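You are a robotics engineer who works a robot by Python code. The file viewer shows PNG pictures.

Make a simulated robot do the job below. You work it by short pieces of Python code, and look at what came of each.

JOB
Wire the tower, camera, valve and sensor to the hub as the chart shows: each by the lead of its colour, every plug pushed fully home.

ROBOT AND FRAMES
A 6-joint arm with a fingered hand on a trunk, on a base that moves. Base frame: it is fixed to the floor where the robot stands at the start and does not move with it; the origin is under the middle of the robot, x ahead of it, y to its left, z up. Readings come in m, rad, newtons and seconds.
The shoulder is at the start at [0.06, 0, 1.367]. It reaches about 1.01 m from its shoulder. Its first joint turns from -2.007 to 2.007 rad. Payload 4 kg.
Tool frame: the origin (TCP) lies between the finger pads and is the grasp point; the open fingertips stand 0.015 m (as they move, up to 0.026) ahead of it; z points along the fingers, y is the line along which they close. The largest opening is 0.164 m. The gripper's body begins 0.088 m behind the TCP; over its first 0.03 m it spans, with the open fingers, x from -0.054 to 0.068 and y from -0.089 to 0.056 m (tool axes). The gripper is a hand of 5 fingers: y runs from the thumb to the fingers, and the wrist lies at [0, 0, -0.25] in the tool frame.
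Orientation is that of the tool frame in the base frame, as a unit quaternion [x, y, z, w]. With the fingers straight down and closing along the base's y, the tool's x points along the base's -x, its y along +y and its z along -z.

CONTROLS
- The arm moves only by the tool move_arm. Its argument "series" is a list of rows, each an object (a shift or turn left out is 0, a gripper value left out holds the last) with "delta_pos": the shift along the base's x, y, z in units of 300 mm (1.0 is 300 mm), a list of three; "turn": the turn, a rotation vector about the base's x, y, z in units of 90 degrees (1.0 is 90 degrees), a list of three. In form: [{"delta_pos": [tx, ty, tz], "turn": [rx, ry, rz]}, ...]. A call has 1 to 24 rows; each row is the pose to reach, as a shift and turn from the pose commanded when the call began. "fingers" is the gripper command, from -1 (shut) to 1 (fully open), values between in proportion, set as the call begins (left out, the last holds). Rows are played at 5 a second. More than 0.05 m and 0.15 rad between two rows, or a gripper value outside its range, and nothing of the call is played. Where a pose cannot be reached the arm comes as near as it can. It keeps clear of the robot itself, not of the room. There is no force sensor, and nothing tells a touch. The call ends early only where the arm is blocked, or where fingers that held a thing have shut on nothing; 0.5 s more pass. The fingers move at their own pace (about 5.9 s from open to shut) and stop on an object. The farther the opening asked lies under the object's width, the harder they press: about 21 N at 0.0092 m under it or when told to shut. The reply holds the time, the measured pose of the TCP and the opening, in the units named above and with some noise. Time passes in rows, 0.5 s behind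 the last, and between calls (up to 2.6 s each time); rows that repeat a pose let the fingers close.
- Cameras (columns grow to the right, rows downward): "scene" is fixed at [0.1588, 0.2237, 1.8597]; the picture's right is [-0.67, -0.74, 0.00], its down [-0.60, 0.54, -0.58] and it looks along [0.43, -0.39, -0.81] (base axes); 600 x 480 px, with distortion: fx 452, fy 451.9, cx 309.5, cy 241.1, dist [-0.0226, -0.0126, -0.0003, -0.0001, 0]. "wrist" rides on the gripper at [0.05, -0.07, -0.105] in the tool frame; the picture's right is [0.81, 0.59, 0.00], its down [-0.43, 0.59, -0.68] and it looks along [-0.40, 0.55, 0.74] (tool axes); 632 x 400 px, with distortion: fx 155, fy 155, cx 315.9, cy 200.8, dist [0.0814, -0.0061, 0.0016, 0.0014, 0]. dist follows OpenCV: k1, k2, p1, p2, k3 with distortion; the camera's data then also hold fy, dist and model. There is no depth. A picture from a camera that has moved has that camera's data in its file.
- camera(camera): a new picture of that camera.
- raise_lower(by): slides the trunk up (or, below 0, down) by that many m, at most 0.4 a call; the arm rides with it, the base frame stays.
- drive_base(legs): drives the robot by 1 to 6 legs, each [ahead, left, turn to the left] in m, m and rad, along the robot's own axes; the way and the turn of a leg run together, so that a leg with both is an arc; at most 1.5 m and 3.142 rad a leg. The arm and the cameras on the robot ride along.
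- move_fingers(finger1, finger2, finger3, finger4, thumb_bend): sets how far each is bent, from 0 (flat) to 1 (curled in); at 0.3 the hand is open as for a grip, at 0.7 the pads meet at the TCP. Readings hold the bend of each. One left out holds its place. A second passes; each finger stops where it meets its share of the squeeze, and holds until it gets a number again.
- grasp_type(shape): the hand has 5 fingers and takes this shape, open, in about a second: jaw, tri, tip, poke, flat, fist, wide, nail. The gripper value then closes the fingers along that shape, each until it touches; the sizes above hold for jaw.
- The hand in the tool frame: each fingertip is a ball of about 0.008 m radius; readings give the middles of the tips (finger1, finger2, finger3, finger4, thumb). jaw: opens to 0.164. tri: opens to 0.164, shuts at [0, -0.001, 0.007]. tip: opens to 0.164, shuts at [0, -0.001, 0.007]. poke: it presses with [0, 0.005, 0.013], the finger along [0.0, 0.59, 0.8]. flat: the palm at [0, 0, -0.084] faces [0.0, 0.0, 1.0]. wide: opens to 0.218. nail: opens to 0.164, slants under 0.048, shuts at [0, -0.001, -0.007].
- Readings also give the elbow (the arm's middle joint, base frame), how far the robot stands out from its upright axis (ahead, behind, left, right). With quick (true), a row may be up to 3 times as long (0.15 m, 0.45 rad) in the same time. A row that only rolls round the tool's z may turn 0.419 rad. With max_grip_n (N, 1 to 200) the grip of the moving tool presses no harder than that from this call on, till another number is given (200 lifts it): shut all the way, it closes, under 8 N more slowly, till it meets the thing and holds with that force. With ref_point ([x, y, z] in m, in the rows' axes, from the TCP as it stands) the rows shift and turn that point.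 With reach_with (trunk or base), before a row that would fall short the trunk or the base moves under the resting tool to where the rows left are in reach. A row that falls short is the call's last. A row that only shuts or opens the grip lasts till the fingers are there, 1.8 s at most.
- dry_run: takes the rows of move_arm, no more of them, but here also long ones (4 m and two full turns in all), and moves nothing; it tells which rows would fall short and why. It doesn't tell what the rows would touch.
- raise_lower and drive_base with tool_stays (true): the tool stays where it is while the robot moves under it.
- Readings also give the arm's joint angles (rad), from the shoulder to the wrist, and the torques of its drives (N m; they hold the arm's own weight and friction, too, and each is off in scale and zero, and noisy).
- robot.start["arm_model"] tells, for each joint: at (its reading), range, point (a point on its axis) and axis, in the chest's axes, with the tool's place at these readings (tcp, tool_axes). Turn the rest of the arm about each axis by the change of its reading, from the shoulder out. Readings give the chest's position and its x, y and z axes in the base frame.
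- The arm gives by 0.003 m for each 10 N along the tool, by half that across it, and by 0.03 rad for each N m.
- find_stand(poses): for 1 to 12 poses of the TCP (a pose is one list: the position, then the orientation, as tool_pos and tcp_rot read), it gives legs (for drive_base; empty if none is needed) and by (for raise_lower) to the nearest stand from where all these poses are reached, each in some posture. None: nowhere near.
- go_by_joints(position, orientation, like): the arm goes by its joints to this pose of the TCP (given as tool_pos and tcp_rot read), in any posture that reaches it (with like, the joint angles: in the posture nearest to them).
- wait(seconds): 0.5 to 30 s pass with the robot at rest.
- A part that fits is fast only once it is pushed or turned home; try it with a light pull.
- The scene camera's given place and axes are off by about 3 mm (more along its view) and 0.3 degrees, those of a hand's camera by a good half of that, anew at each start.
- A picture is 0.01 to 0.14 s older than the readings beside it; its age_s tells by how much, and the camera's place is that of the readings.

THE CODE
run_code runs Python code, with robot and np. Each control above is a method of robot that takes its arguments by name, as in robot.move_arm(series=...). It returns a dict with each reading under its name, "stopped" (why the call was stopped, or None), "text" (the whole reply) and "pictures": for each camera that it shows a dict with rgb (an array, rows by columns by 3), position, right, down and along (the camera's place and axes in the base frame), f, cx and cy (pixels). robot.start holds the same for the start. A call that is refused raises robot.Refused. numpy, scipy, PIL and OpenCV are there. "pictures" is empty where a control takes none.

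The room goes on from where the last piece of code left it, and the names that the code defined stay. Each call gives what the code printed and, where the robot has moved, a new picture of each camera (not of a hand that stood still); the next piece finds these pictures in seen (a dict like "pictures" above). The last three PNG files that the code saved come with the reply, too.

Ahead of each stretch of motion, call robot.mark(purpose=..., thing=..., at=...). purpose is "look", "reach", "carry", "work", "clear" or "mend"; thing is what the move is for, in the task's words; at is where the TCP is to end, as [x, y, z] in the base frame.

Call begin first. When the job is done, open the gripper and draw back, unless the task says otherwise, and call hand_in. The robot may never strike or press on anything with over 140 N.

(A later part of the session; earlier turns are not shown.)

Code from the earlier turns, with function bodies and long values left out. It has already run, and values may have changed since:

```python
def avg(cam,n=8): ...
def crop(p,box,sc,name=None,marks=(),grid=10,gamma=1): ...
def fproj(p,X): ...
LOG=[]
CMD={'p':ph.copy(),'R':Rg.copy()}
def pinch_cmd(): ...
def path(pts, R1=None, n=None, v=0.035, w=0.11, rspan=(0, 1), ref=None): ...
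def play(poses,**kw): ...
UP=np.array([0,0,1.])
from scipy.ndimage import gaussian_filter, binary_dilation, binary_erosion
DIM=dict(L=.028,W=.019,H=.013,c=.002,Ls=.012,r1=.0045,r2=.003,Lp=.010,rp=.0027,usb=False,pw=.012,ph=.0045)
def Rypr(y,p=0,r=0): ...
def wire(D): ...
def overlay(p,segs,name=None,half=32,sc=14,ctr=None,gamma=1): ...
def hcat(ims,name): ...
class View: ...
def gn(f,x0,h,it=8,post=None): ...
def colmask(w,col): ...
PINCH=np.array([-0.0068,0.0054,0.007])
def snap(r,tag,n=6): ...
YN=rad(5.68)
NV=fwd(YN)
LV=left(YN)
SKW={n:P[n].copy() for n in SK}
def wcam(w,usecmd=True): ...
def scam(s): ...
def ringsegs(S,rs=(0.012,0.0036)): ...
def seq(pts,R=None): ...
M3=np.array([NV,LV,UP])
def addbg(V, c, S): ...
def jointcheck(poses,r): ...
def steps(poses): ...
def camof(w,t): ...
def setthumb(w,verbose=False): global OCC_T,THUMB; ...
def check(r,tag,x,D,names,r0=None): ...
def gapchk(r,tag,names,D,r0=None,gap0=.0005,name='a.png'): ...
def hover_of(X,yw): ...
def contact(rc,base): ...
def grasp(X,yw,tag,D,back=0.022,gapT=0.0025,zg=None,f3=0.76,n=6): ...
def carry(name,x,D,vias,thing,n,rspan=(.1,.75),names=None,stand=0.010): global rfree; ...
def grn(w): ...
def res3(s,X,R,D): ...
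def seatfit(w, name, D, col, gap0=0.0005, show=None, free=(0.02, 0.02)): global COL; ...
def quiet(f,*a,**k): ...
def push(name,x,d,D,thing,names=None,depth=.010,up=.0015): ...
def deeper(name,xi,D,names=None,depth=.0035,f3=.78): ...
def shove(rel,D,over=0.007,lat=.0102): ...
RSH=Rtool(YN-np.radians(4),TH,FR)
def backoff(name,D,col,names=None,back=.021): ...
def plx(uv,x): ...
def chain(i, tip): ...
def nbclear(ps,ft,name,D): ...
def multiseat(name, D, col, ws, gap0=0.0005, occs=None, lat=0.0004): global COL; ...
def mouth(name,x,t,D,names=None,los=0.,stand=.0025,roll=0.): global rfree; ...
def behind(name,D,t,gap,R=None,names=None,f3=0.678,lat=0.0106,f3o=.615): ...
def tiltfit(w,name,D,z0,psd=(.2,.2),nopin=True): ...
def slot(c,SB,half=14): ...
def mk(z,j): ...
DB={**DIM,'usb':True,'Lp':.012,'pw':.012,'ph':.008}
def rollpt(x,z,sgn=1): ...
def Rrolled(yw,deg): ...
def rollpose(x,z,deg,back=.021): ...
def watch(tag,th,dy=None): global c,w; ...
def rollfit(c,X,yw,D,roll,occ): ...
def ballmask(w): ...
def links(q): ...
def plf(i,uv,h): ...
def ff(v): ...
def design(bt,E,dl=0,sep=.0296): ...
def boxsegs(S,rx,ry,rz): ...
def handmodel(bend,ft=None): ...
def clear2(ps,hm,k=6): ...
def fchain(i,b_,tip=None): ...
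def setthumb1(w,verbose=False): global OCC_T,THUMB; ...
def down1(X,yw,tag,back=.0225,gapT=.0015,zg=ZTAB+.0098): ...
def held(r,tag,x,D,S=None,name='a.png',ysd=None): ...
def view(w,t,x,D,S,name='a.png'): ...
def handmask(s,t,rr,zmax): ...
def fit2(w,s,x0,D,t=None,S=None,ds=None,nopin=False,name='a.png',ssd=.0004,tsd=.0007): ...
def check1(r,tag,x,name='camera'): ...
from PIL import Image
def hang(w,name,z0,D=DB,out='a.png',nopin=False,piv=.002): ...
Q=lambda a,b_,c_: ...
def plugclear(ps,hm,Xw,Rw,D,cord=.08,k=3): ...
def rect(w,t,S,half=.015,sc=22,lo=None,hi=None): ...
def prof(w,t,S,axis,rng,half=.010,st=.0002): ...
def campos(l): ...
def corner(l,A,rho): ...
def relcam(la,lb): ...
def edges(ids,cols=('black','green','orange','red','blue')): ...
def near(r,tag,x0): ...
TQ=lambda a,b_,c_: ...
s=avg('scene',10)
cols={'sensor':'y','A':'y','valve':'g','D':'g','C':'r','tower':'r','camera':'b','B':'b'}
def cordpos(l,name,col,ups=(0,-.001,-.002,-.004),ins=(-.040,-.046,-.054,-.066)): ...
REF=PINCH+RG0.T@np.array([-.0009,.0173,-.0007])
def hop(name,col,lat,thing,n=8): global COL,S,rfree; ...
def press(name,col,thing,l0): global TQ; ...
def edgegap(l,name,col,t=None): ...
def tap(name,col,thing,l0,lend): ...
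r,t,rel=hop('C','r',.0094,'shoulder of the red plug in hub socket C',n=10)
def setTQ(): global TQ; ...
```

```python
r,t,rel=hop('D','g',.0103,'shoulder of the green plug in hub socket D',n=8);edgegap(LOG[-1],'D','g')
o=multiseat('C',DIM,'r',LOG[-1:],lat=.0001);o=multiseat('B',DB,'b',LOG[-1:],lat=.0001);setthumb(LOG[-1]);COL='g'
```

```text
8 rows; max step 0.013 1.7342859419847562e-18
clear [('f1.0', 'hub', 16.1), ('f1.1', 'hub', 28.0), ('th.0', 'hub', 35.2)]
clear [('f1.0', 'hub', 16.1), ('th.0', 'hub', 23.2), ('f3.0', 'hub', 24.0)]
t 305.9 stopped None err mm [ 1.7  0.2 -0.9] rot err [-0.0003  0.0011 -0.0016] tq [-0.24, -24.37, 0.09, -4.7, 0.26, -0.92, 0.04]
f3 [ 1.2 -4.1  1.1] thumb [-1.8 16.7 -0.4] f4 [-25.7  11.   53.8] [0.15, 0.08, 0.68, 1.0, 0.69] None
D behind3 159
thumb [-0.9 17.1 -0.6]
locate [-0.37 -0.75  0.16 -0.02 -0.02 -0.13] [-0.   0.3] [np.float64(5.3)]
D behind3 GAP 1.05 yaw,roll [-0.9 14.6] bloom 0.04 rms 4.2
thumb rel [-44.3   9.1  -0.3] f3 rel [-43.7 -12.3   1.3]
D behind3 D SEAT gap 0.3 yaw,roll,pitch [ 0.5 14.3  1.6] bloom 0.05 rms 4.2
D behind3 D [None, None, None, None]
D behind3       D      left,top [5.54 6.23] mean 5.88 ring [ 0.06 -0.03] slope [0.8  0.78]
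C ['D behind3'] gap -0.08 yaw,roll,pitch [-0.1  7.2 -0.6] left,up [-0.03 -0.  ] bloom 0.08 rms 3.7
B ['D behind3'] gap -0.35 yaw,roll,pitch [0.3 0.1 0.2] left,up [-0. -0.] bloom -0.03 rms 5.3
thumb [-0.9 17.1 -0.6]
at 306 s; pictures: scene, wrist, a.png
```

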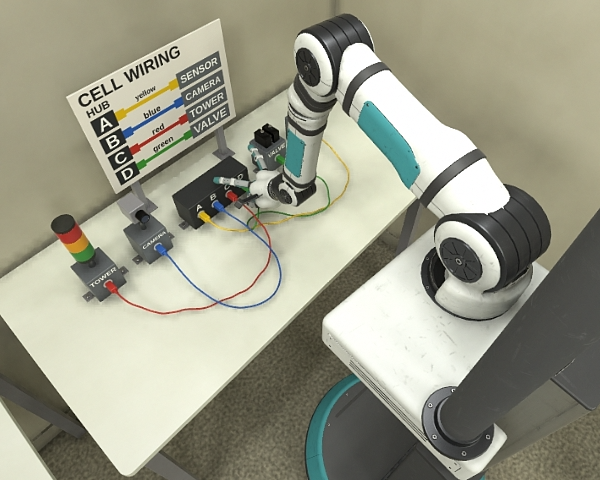

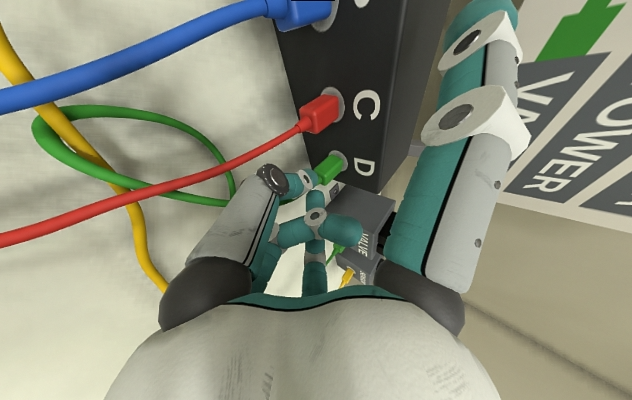

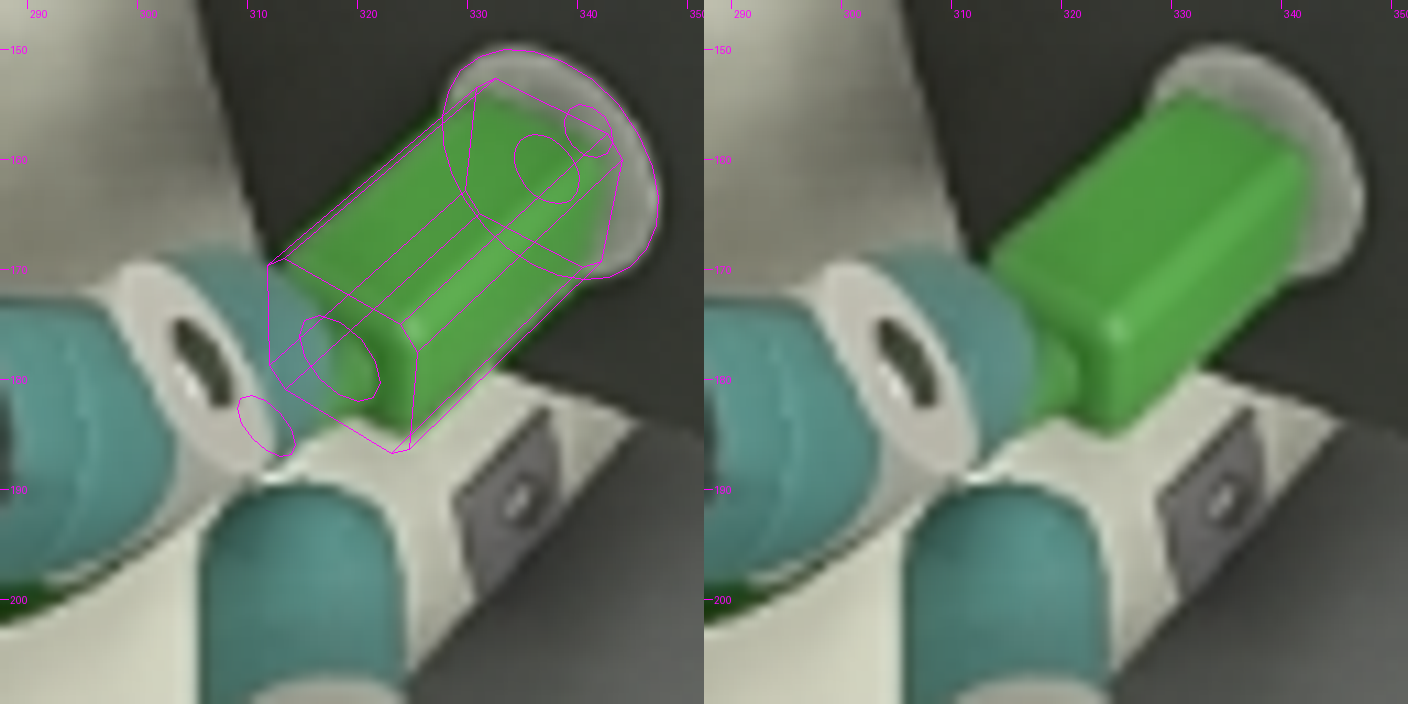

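```python
setTQ();r,t=tap('D','g','green plug home in hub socket D',10.8,12.)
```

```text
t 308.4 stopped None err mm [-0.1 -0.5  1.5] rot err [-0.0003  0.0011 -0.0016] tq [0.08, -23.19, 0.79, -3.98, 0.06, -0.91, 0.08]
f3 [ 0.6 -3.8  1.6] thumb [-0.6 17.  -0.8] f4 [-25.7  11.   53.8] [0.15, 0.08, 0.68, 1.0, 0.69] None
D tapped 160
thumb [-1.  17.8 -1. ]
locate [-0.45 -0.54 -0.13 -0.02  0.04 -0.11] [-0.1  0.2] [np.float64(4.5)]
D tapped GAP -0.25 yaw,roll [-0.2 16.5] bloom 0.09 rms 4.3
thumb rel [-47.4  12.9   0.9] f3 rel [-47.4  -8.7   3.4]
D tapped D SEAT gap -0.38 yaw,roll,pitch [ 0.1 16.3  0.3] bloom 0.1 rms 4.2
D tapped        D      left,top [6.62 6.87] mean 6.75 ring [0.08 0.03] slope [0.81 0.77]
D ['D tapped'] gap -0.37 yaw,roll,pitch [ 0.1 15.9  0.3] left,up [0.01 0.  ] bloom 0.08 rms 4.2
thumb [-1.  17.8 -1. ]
at 308 s; pictures: scene, wrist, a.png
```

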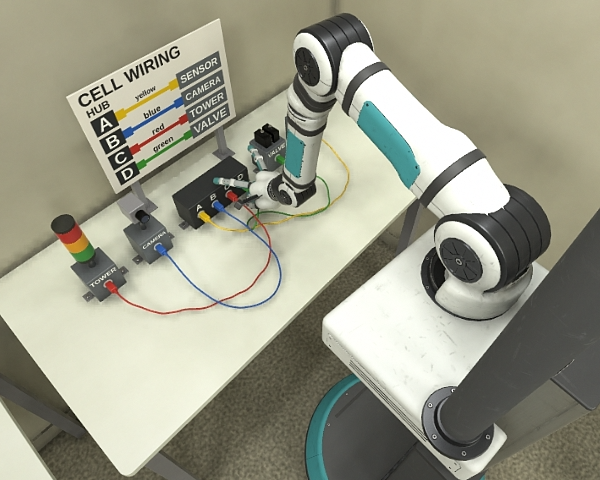

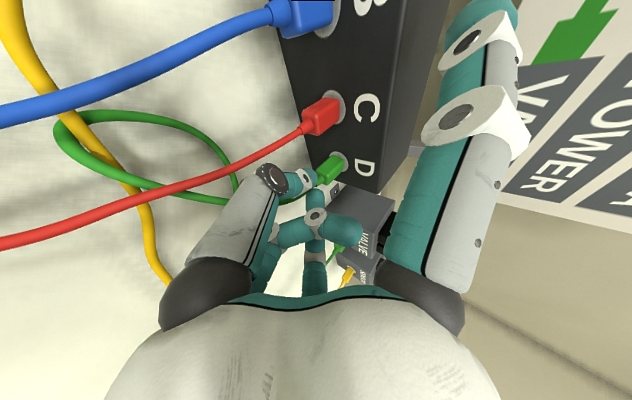

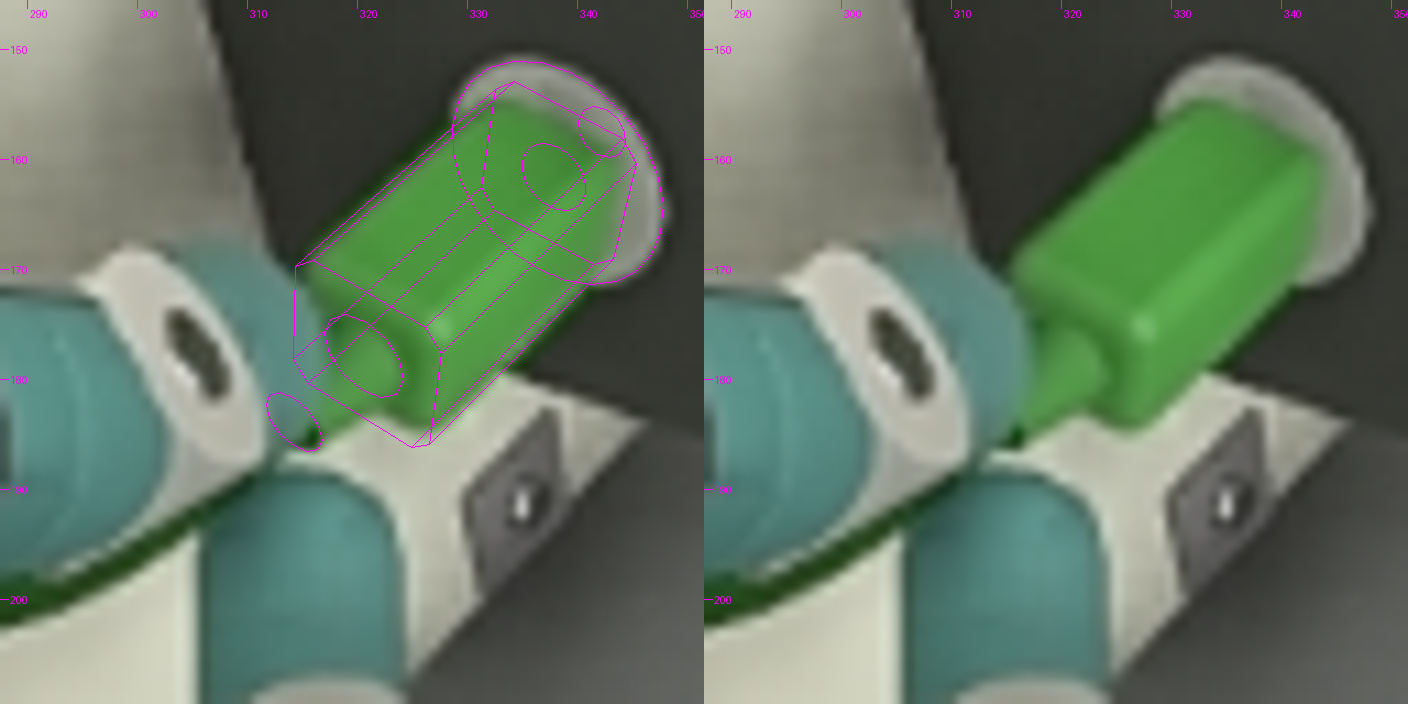

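```python
ims=[]
for nm,D_,ids in (('valve',DIM,(148,145,138)),('valve',DIM,(157,158)),('sensor',DIM,(159,160))):
    try:
        o=multiseat(nm,D_,cols[nm],[LOG[i] for i in ids],lat=.0001);u=fproj(o[1][0],SKW[nm]-.012*NV).round();ims.append(overlay(o[1][0],o[2],half=14,sc=14,ctr=u))
    except Exception as e: print(nm,e)
setthumb(LOG[-1]);hcat(ims,'a.png')
s=scam(avg('scene',30));ims=[]
def scenegap(s,nm):
    global COL
    COL=cols[nm];D_=DB if COL=='b' else DIM;S_=SKW[nm];z=np.array([0,0,0.,0]);
    for rep in range(3):
        s2={**s,'position':s['position']-z[2]*s['right']-z[3]*s['down']}
        V=View(s2,S_-z[0]*NV,Rypr(YN,0,.1*(COL!='b')),D_,None,nopin=True,ss=6,grow=2);addbg(V,s2,S_)
        zz,e,sd=gn(lambda q:np.r_[V.res(S_-q[0]*NV+q[1]*LV,Rypr(YN,0,.1*(COL!='b')),D_)],z[:2],[3e-4,3e-4],post=V.reweight);z[:2]=zz
    print(nm,'scene gap,left',(z[:2]*1000).round(2),round(e,1));u=fproj(s,S_-.012*NV).round();return overlay(s,np.r_[S_+wire(D_)@Rypr(YN).T,ringsegs(S_)],half=11,sc=12,ctr=u)
hcat([scenegap(s,nm) for nm in('tower','camera','A','B','C')],'b.png')
```

```text
valve Singular matrix
valve Singular matrix
sensor Singular matrix
thumb [-1.  17.8 -1. ]
Traceback (most recent call last):
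  File "code238", line 6, in <module>
    setthumb(LOG[-1]);hcat(ims,'a.png')
                      ~~~~^^^^^^^^^^^^^
  File "code15", line 48, in hcat
    o=Image.new('RGB',(sum(i.width for i in ims),max(i.height for i in ims)));x=0
                                                 ~~~^^^^^^^^^^^^^^^^^^^^^^^
ValueError: max() iterable argument is empty
at 308 s; pictures: none, as the robot has not moved
```

```python
def farfit(c,nm,occ=None,half=12,sc=13):
    global COL
    COL=cols[nm];D_=DB if COL=='b' else DIM;S_=SKW[nm];ro=.12*(COL!='b');best=[]
    # search the small shift of the picture (ring and plug together), then the gap
    def cost(sh,full=False):
        c2={**c,'position':c['position']+sh[0]*1e-3*LV+sh[1]*1e-3*UP}
        V=View(c,S_,Rypr(YN,0,ro),D_,occ,nopin=True,ss=5,grow=3);addbg(V,c2,S_);o_=-(sh[0]*LV+sh[1]*UP)*1e-3
        q,e,sd=gn(lambda q:np.r_[V.res(S_+o_-q[0]*NV,Rypr(YN+q[1],0,ro),D_),q[1]*15/.02],np.zeros(2),[4e-4,.02])
        rr=V.res(S_+o_-q[0]*NV,Rypr(YN+q[1],0,ro),D_);return (q,c2) if full else float(np.sqrt(np.mean(rr**2)))
    from scipy.optimize import minimize
    m_=minimize(cost,[0,0],method='Nelder-Mead',options=dict(initial_simplex=[[-1,-1],[1.5,0],[0,1.5]],xatol=.08,fatol=.01,maxfev=40));q,c2=cost(m_.x,True)
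    print(nm,'gap',round(q[0]*1000,2),'yaw',round(np.degrees(q[1]),1),'shift',m_.x.round(1),'rms',round(m_.fun,1))
    return overlay(c2,np.r_[S_+wire(D_)@Rypr(YN,0,ro).T,ringsegs(S_,(.012,))],half=half,sc=sc,ctr=fproj(c,S_-.012*NV).round())
ims=[]
for nm,i in (('valve',148),('valve',145),('valve',157),('valve',158),('sensor',160)):
    l=LOG[i];ims.append(farfit(camof(l,l['t']),nm,binary_dilation(colmask(l,'t')&~binary_dilation(colmask(l,cols[nm]),iterations=2),iterations=1)))
hcat(ims,'a.png')
s=scam(avg('scene',30));hcat([farfit(s,nm) for nm in('tower','camera','A','B','C')],'b.png')
```

```text
valve gap 1.23 yaw -2.0 shift [-2.6  0.1] rms 8.4
valve gap 0.0 yaw 0.0 shift [-0.8  0.1] rms 8.4
valve gap 0.26 yaw 0.5 shift [-0.2 -0.6] rms 8.9
valve gap 0.78 yaw 1.0 shift [-1.1 -0.8] rms 8.6
sensor gap 0.44 yaw 0.1 shift [-0.4 -0.8] rms 10.2
tower gap 0.74 yaw 0.1 shift [ 0.1 -1.1] rms 5.3
camera gap 0.62 yaw 0.1 shift [-0.2 -1.1] rms 5.1
A gap 1.16 yaw -0.1 shift [-0.3 -0.8] rms 7.5
B gap 1.48 yaw -0.1 shift [-0.9 -1.8] rms 4.6
C gap 0.31 yaw -0.5 shift [-0.3 -1.4] rms 5.1
at 308 s; pictures: a.png, b.png
```

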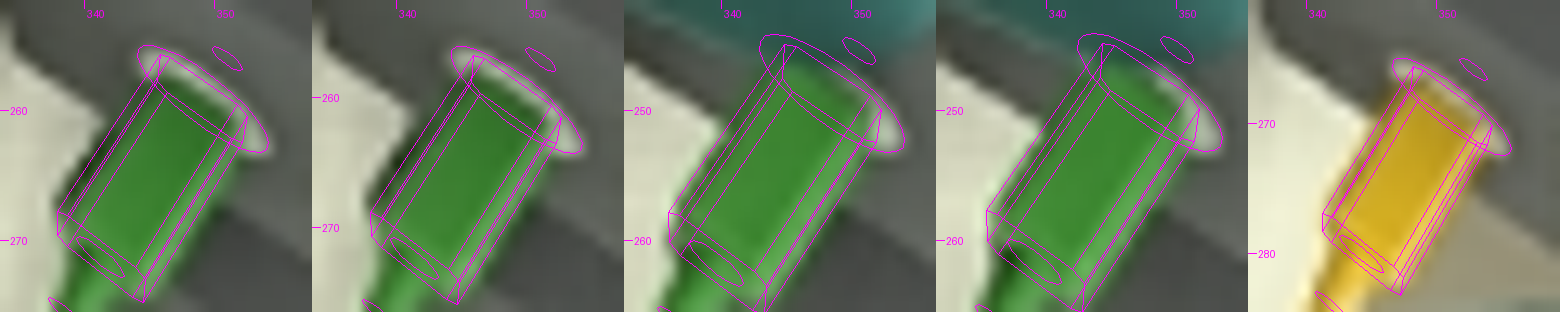

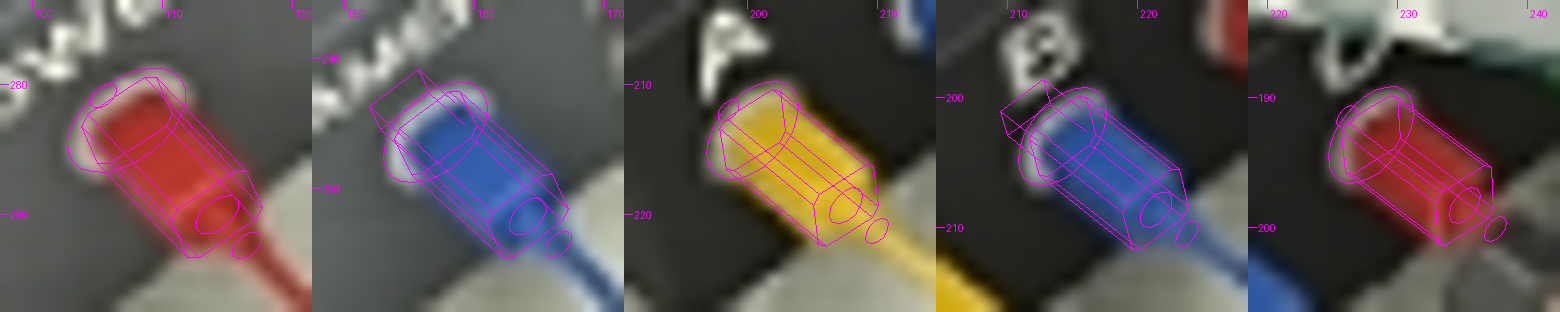

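```python
COL='g';S=SKW['valve'];p0=CMD['p']+CMD['R']@REF;e=S-.052*NV+.006*LV+.022*UP
ps=path([p0+.014*UP,p0+.024*UP+.2*(e-p0),e],RSH,n=8,ref=REF);steps(ps);assert clear2(ps,handmodel(r['bend'],r['fingertips']),4)>.006
robot.mark(purpose='look',thing='green plug in the valve',at=ps[-1][0].tolist());r=play(ps)
z,t=gapchk(r,'valve above',['valve'],DIM);quiet(seatfit,LOG[-1],'valve',DIM,'g');edgegap(LOG[-1],'valve','g');o=multiseat('valve',DIM,'g',LOG[-1:],lat=.0001);setthumb(LOG[-1])
u=fproj(o[1][0],S-.012*NV).round();hcat([overlay(o[1][0],o[2],half=26,sc=13,ctr=u),crop(LOG[-1],(u[0]-26,u[1]-26,u[0]+26,u[1]+26),13)],'a.png')
```

```text
8 rows; max step 0.026 1.7342859419847562e-18
clear [('f2.0', 'vtop', 16.7), ('f1.0', 'hub', 30.6), ('f2.1', 'vtop', 31.6), ('f1.0', 'vtop', 33.0)]
t 310.6 stopped None err mm [ 1.2 -1.2 -1. ] rot err [-0.0015  0.0031 -0.    ] tq [-0.58, -25.45, 0.2, -5.22, 0.24, -1.0, 0.02]
f3 [ 1.6 -4.3  1.8] thumb [-0.6 17.  -0.8] f4 [-25.7  11.   53.8] [0.15, 0.08, 0.68, 1.0, 0.69] None
valve above 161
thumb [-1.  17.8 -1. ]
locate [-0.31 -0.34 -0.13 -0.05  0.06 -0.06] [-0.1  0.1] [np.float64(4.7)]
valve above GAP -0.24 yaw,roll [0.5 5.4] bloom 0.09 rms 3.3
thumb rel [-52.2   4.8  20.8] f3 rel [-51.2 -17.3  23.5]
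valve above valve SEAT gap -0.31 yaw,roll,pitch [0.7 5.1 0. ] bloom 0.09 rms 3.3
valve above     valve  left,top [6.17 6.05] mean 6.11 ring [0.03 0.05] slope [0.71 0.91]
valve ['valve above'] gap -0.35 yaw,roll,pitch [ 0.6  5.2 -0.3] left,up [ 0.01 -0.01] bloom 0.07 rms 3.3
thumb [-1.  17.8 -1. ]
at 311 s; pictures: scene, wrist, a.png
```

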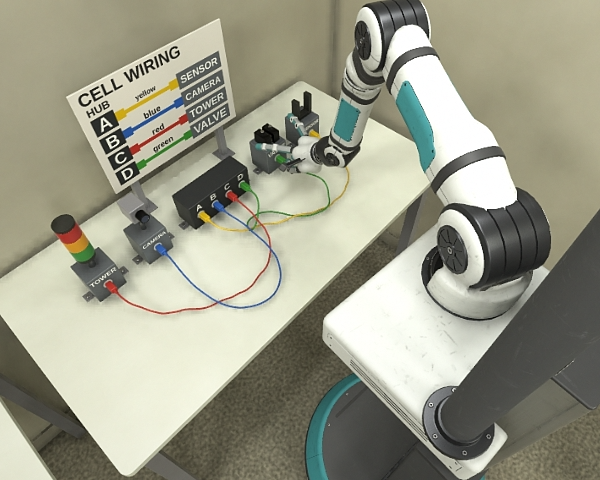

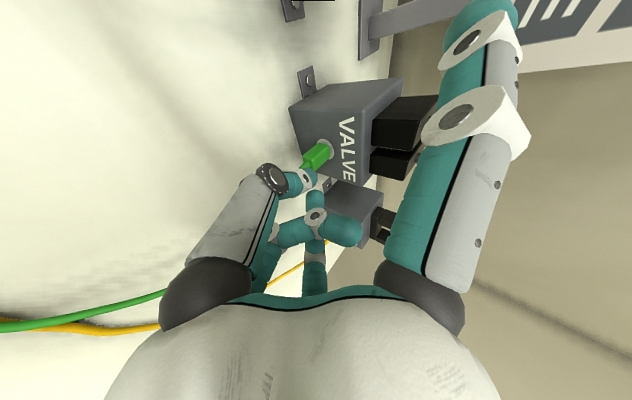

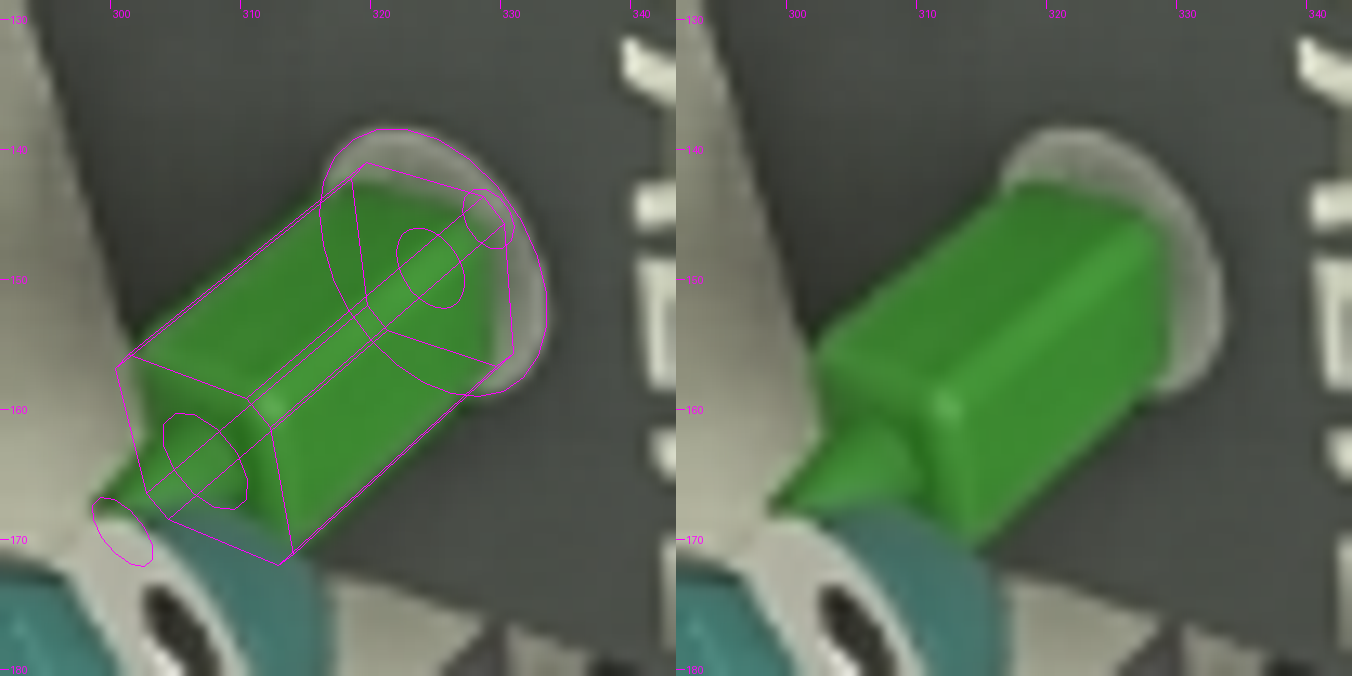

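```python
b=pinch_cmd();ps=path([b-.10*NV+.085*UP],n=5);e2=b-.17*NV+.17*UP
robot.mark(purpose='clear',thing='wired hub and devices',at=(e2-CMD['R']@PINCH).tolist())
assert clear2(ps,handmodel(r['bend'],r['fingertips']),3)>.006
assert clear2(ps[-1:],handmodel([.3]*5),3)>.03
r=play(ps);ps=path([e2],n=10);jointcheck(ps,r);r=play(ps,fingers=1);print(r['bend'],r['gripper_width'],r['tool_pos'])
```

```text
clear [('f1.0', 'vtop', 40.4), ('f2.0', 'vtop', 41.8), ('f1.1', 'vtop', 52.3)]
clear [('f4.0', 'table', 79.8), ('f4.1', 'table', 95.3), ('th.0', 'table', 116.6)]
t 312.7 stopped None err mm [ 0.7 -0.7 -1.9] rot err [-0.0015  0.0031 -0.    ] tq [0.08, -20.72, 0.24, -4.05, 0.27, -0.9, -0.01]
q min [ 0.51  0.54  2.12 -0.81 -0.71  1.25  0.  ] max [ 0.61  0.83  2.35 -0.64 -0.69  1.33  0.  ] step [0.01 0.04 0.03 0.02 0.   0.01 0.  ]
t 315.2 stopped None err mm [ 0.8  0.1 -0.4] rot err [-0.0015  0.0031 -0.    ] tq [0.72, -17.08, 0.18, -4.24, 0.23, -1.01, 0.11]
[0.3, 0.3, 0.3, 0.3, 0.3] 0.1641 [0.7422, -0.3956, 1.1058]
at 315 s; pictures: scene, wrist
```

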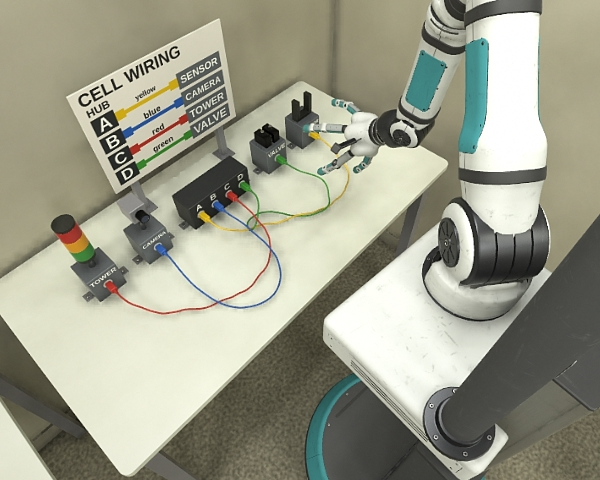

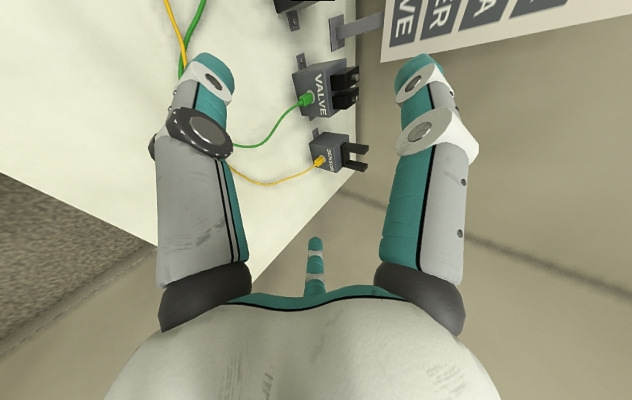

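```python
s=scam(avg('scene',20))
Image.fromarray(np.clip(s['rgb'][10:340,40:400],0,255).astype('uint8')).resize((1260,1155),Image.LANCZOS).save('a.png')
hcat([farfit(s,nm,half=11,sc=10) for nm in('tower','camera','A','B','C','D','valve')],'b.png')
w=snap(r,'final',16);c=wcam(w);hcat([farfit(c,nm,half=14,sc=20) for nm in('valve','sensor')],'c.png')
```

```text
tower gap 0.48 yaw 0.5 shift [ 0.  -0.7] rms 5.2
camera gap 0.5 yaw -0.1 shift [-0.1 -1.1] rms 5.1
A gap 1.13 yaw -0.7 shift [-0.3 -0.9] rms 7.6
B gap 1.42 yaw 0.0 shift [-0.9 -2. ] rms 4.8
C gap 0.27 yaw -0.3 shift [-0.3 -0.9] rms 5.4
D gap 0.07 yaw -0.7 shift [-0.4 -0.6] rms 9.4
valve gap 1.32 yaw 0.6 shift [-0.7 -1.8] rms 6.9
final 162
valve gap 1.43 yaw 0.0 shift [-0.3 -1. ] rms 4.5
sensor gap 1.39 yaw -0.9 shift [-0.8 -0.8] rms 9.3
at 315 s; pictures: a.png, b.png, c.png
```

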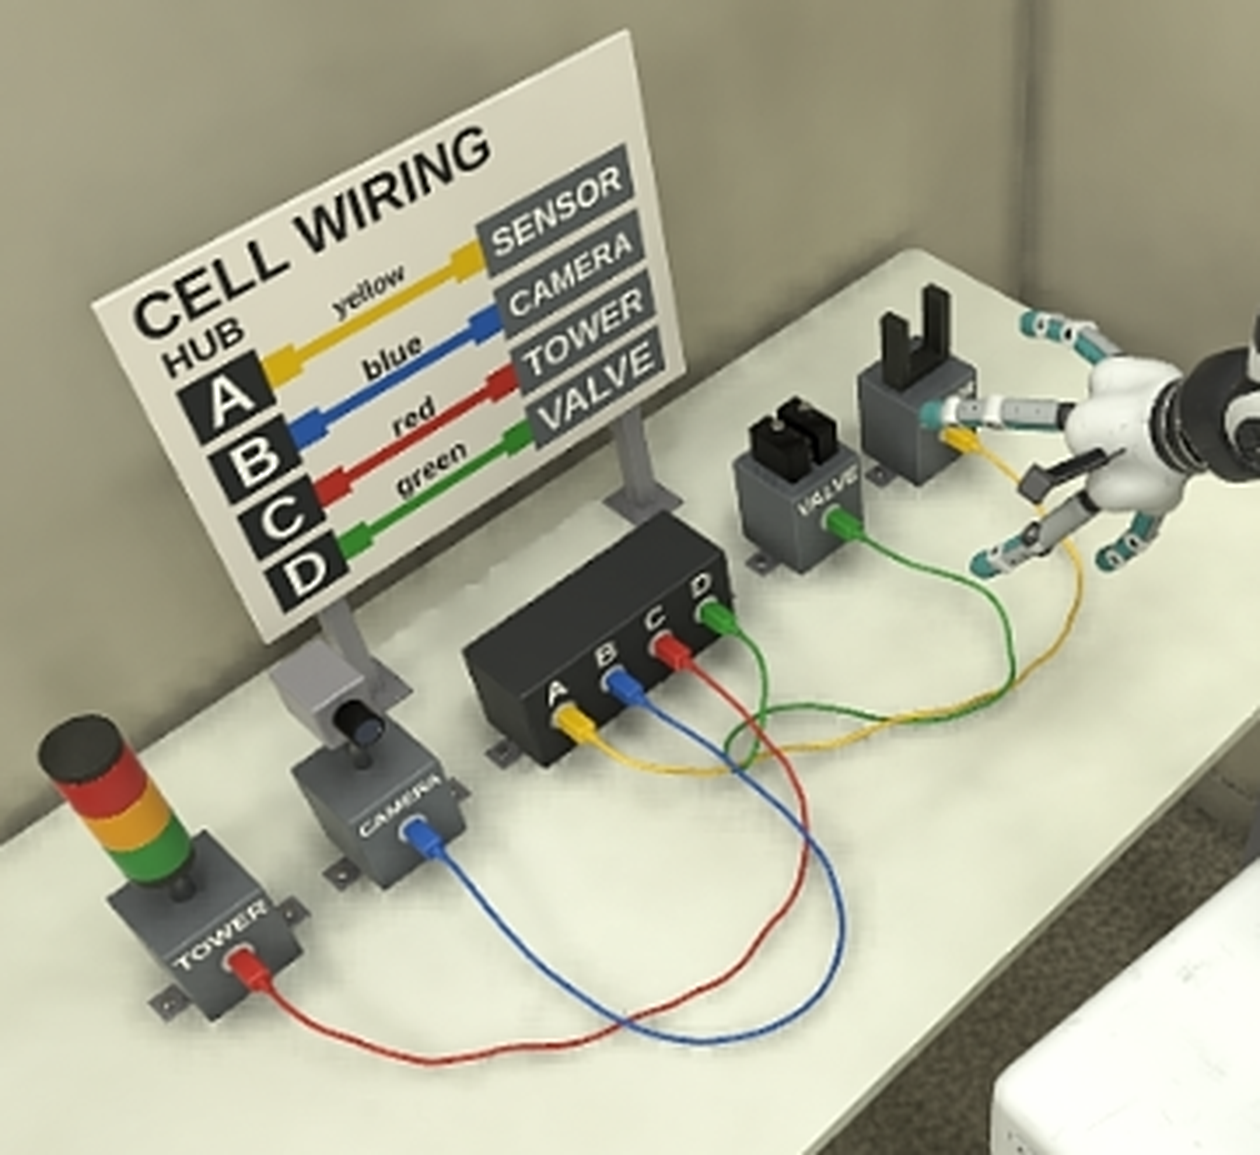

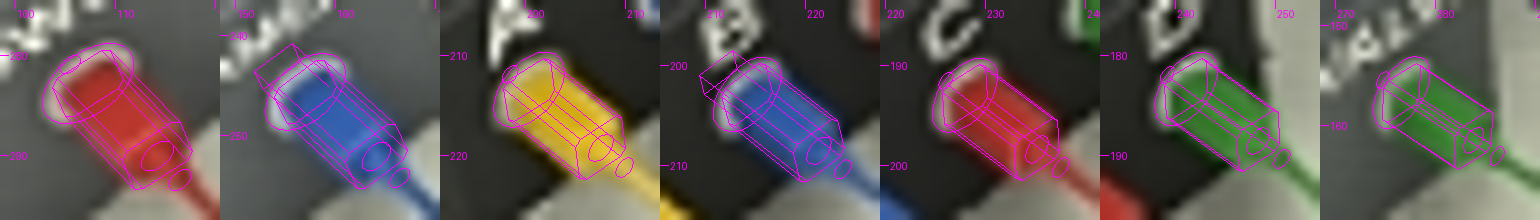

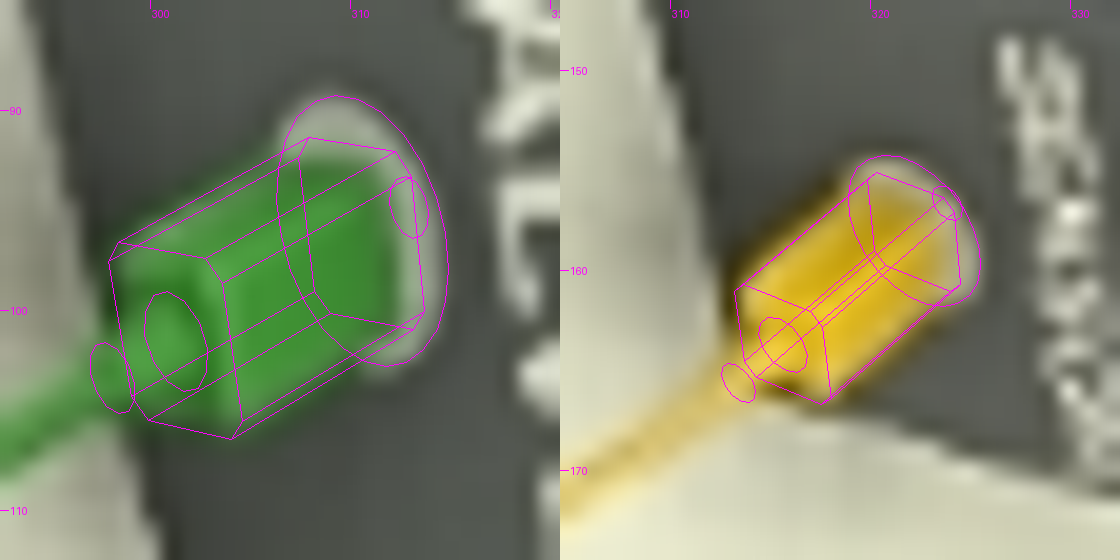

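Request:
hand_in()

```text
Handed in.
```

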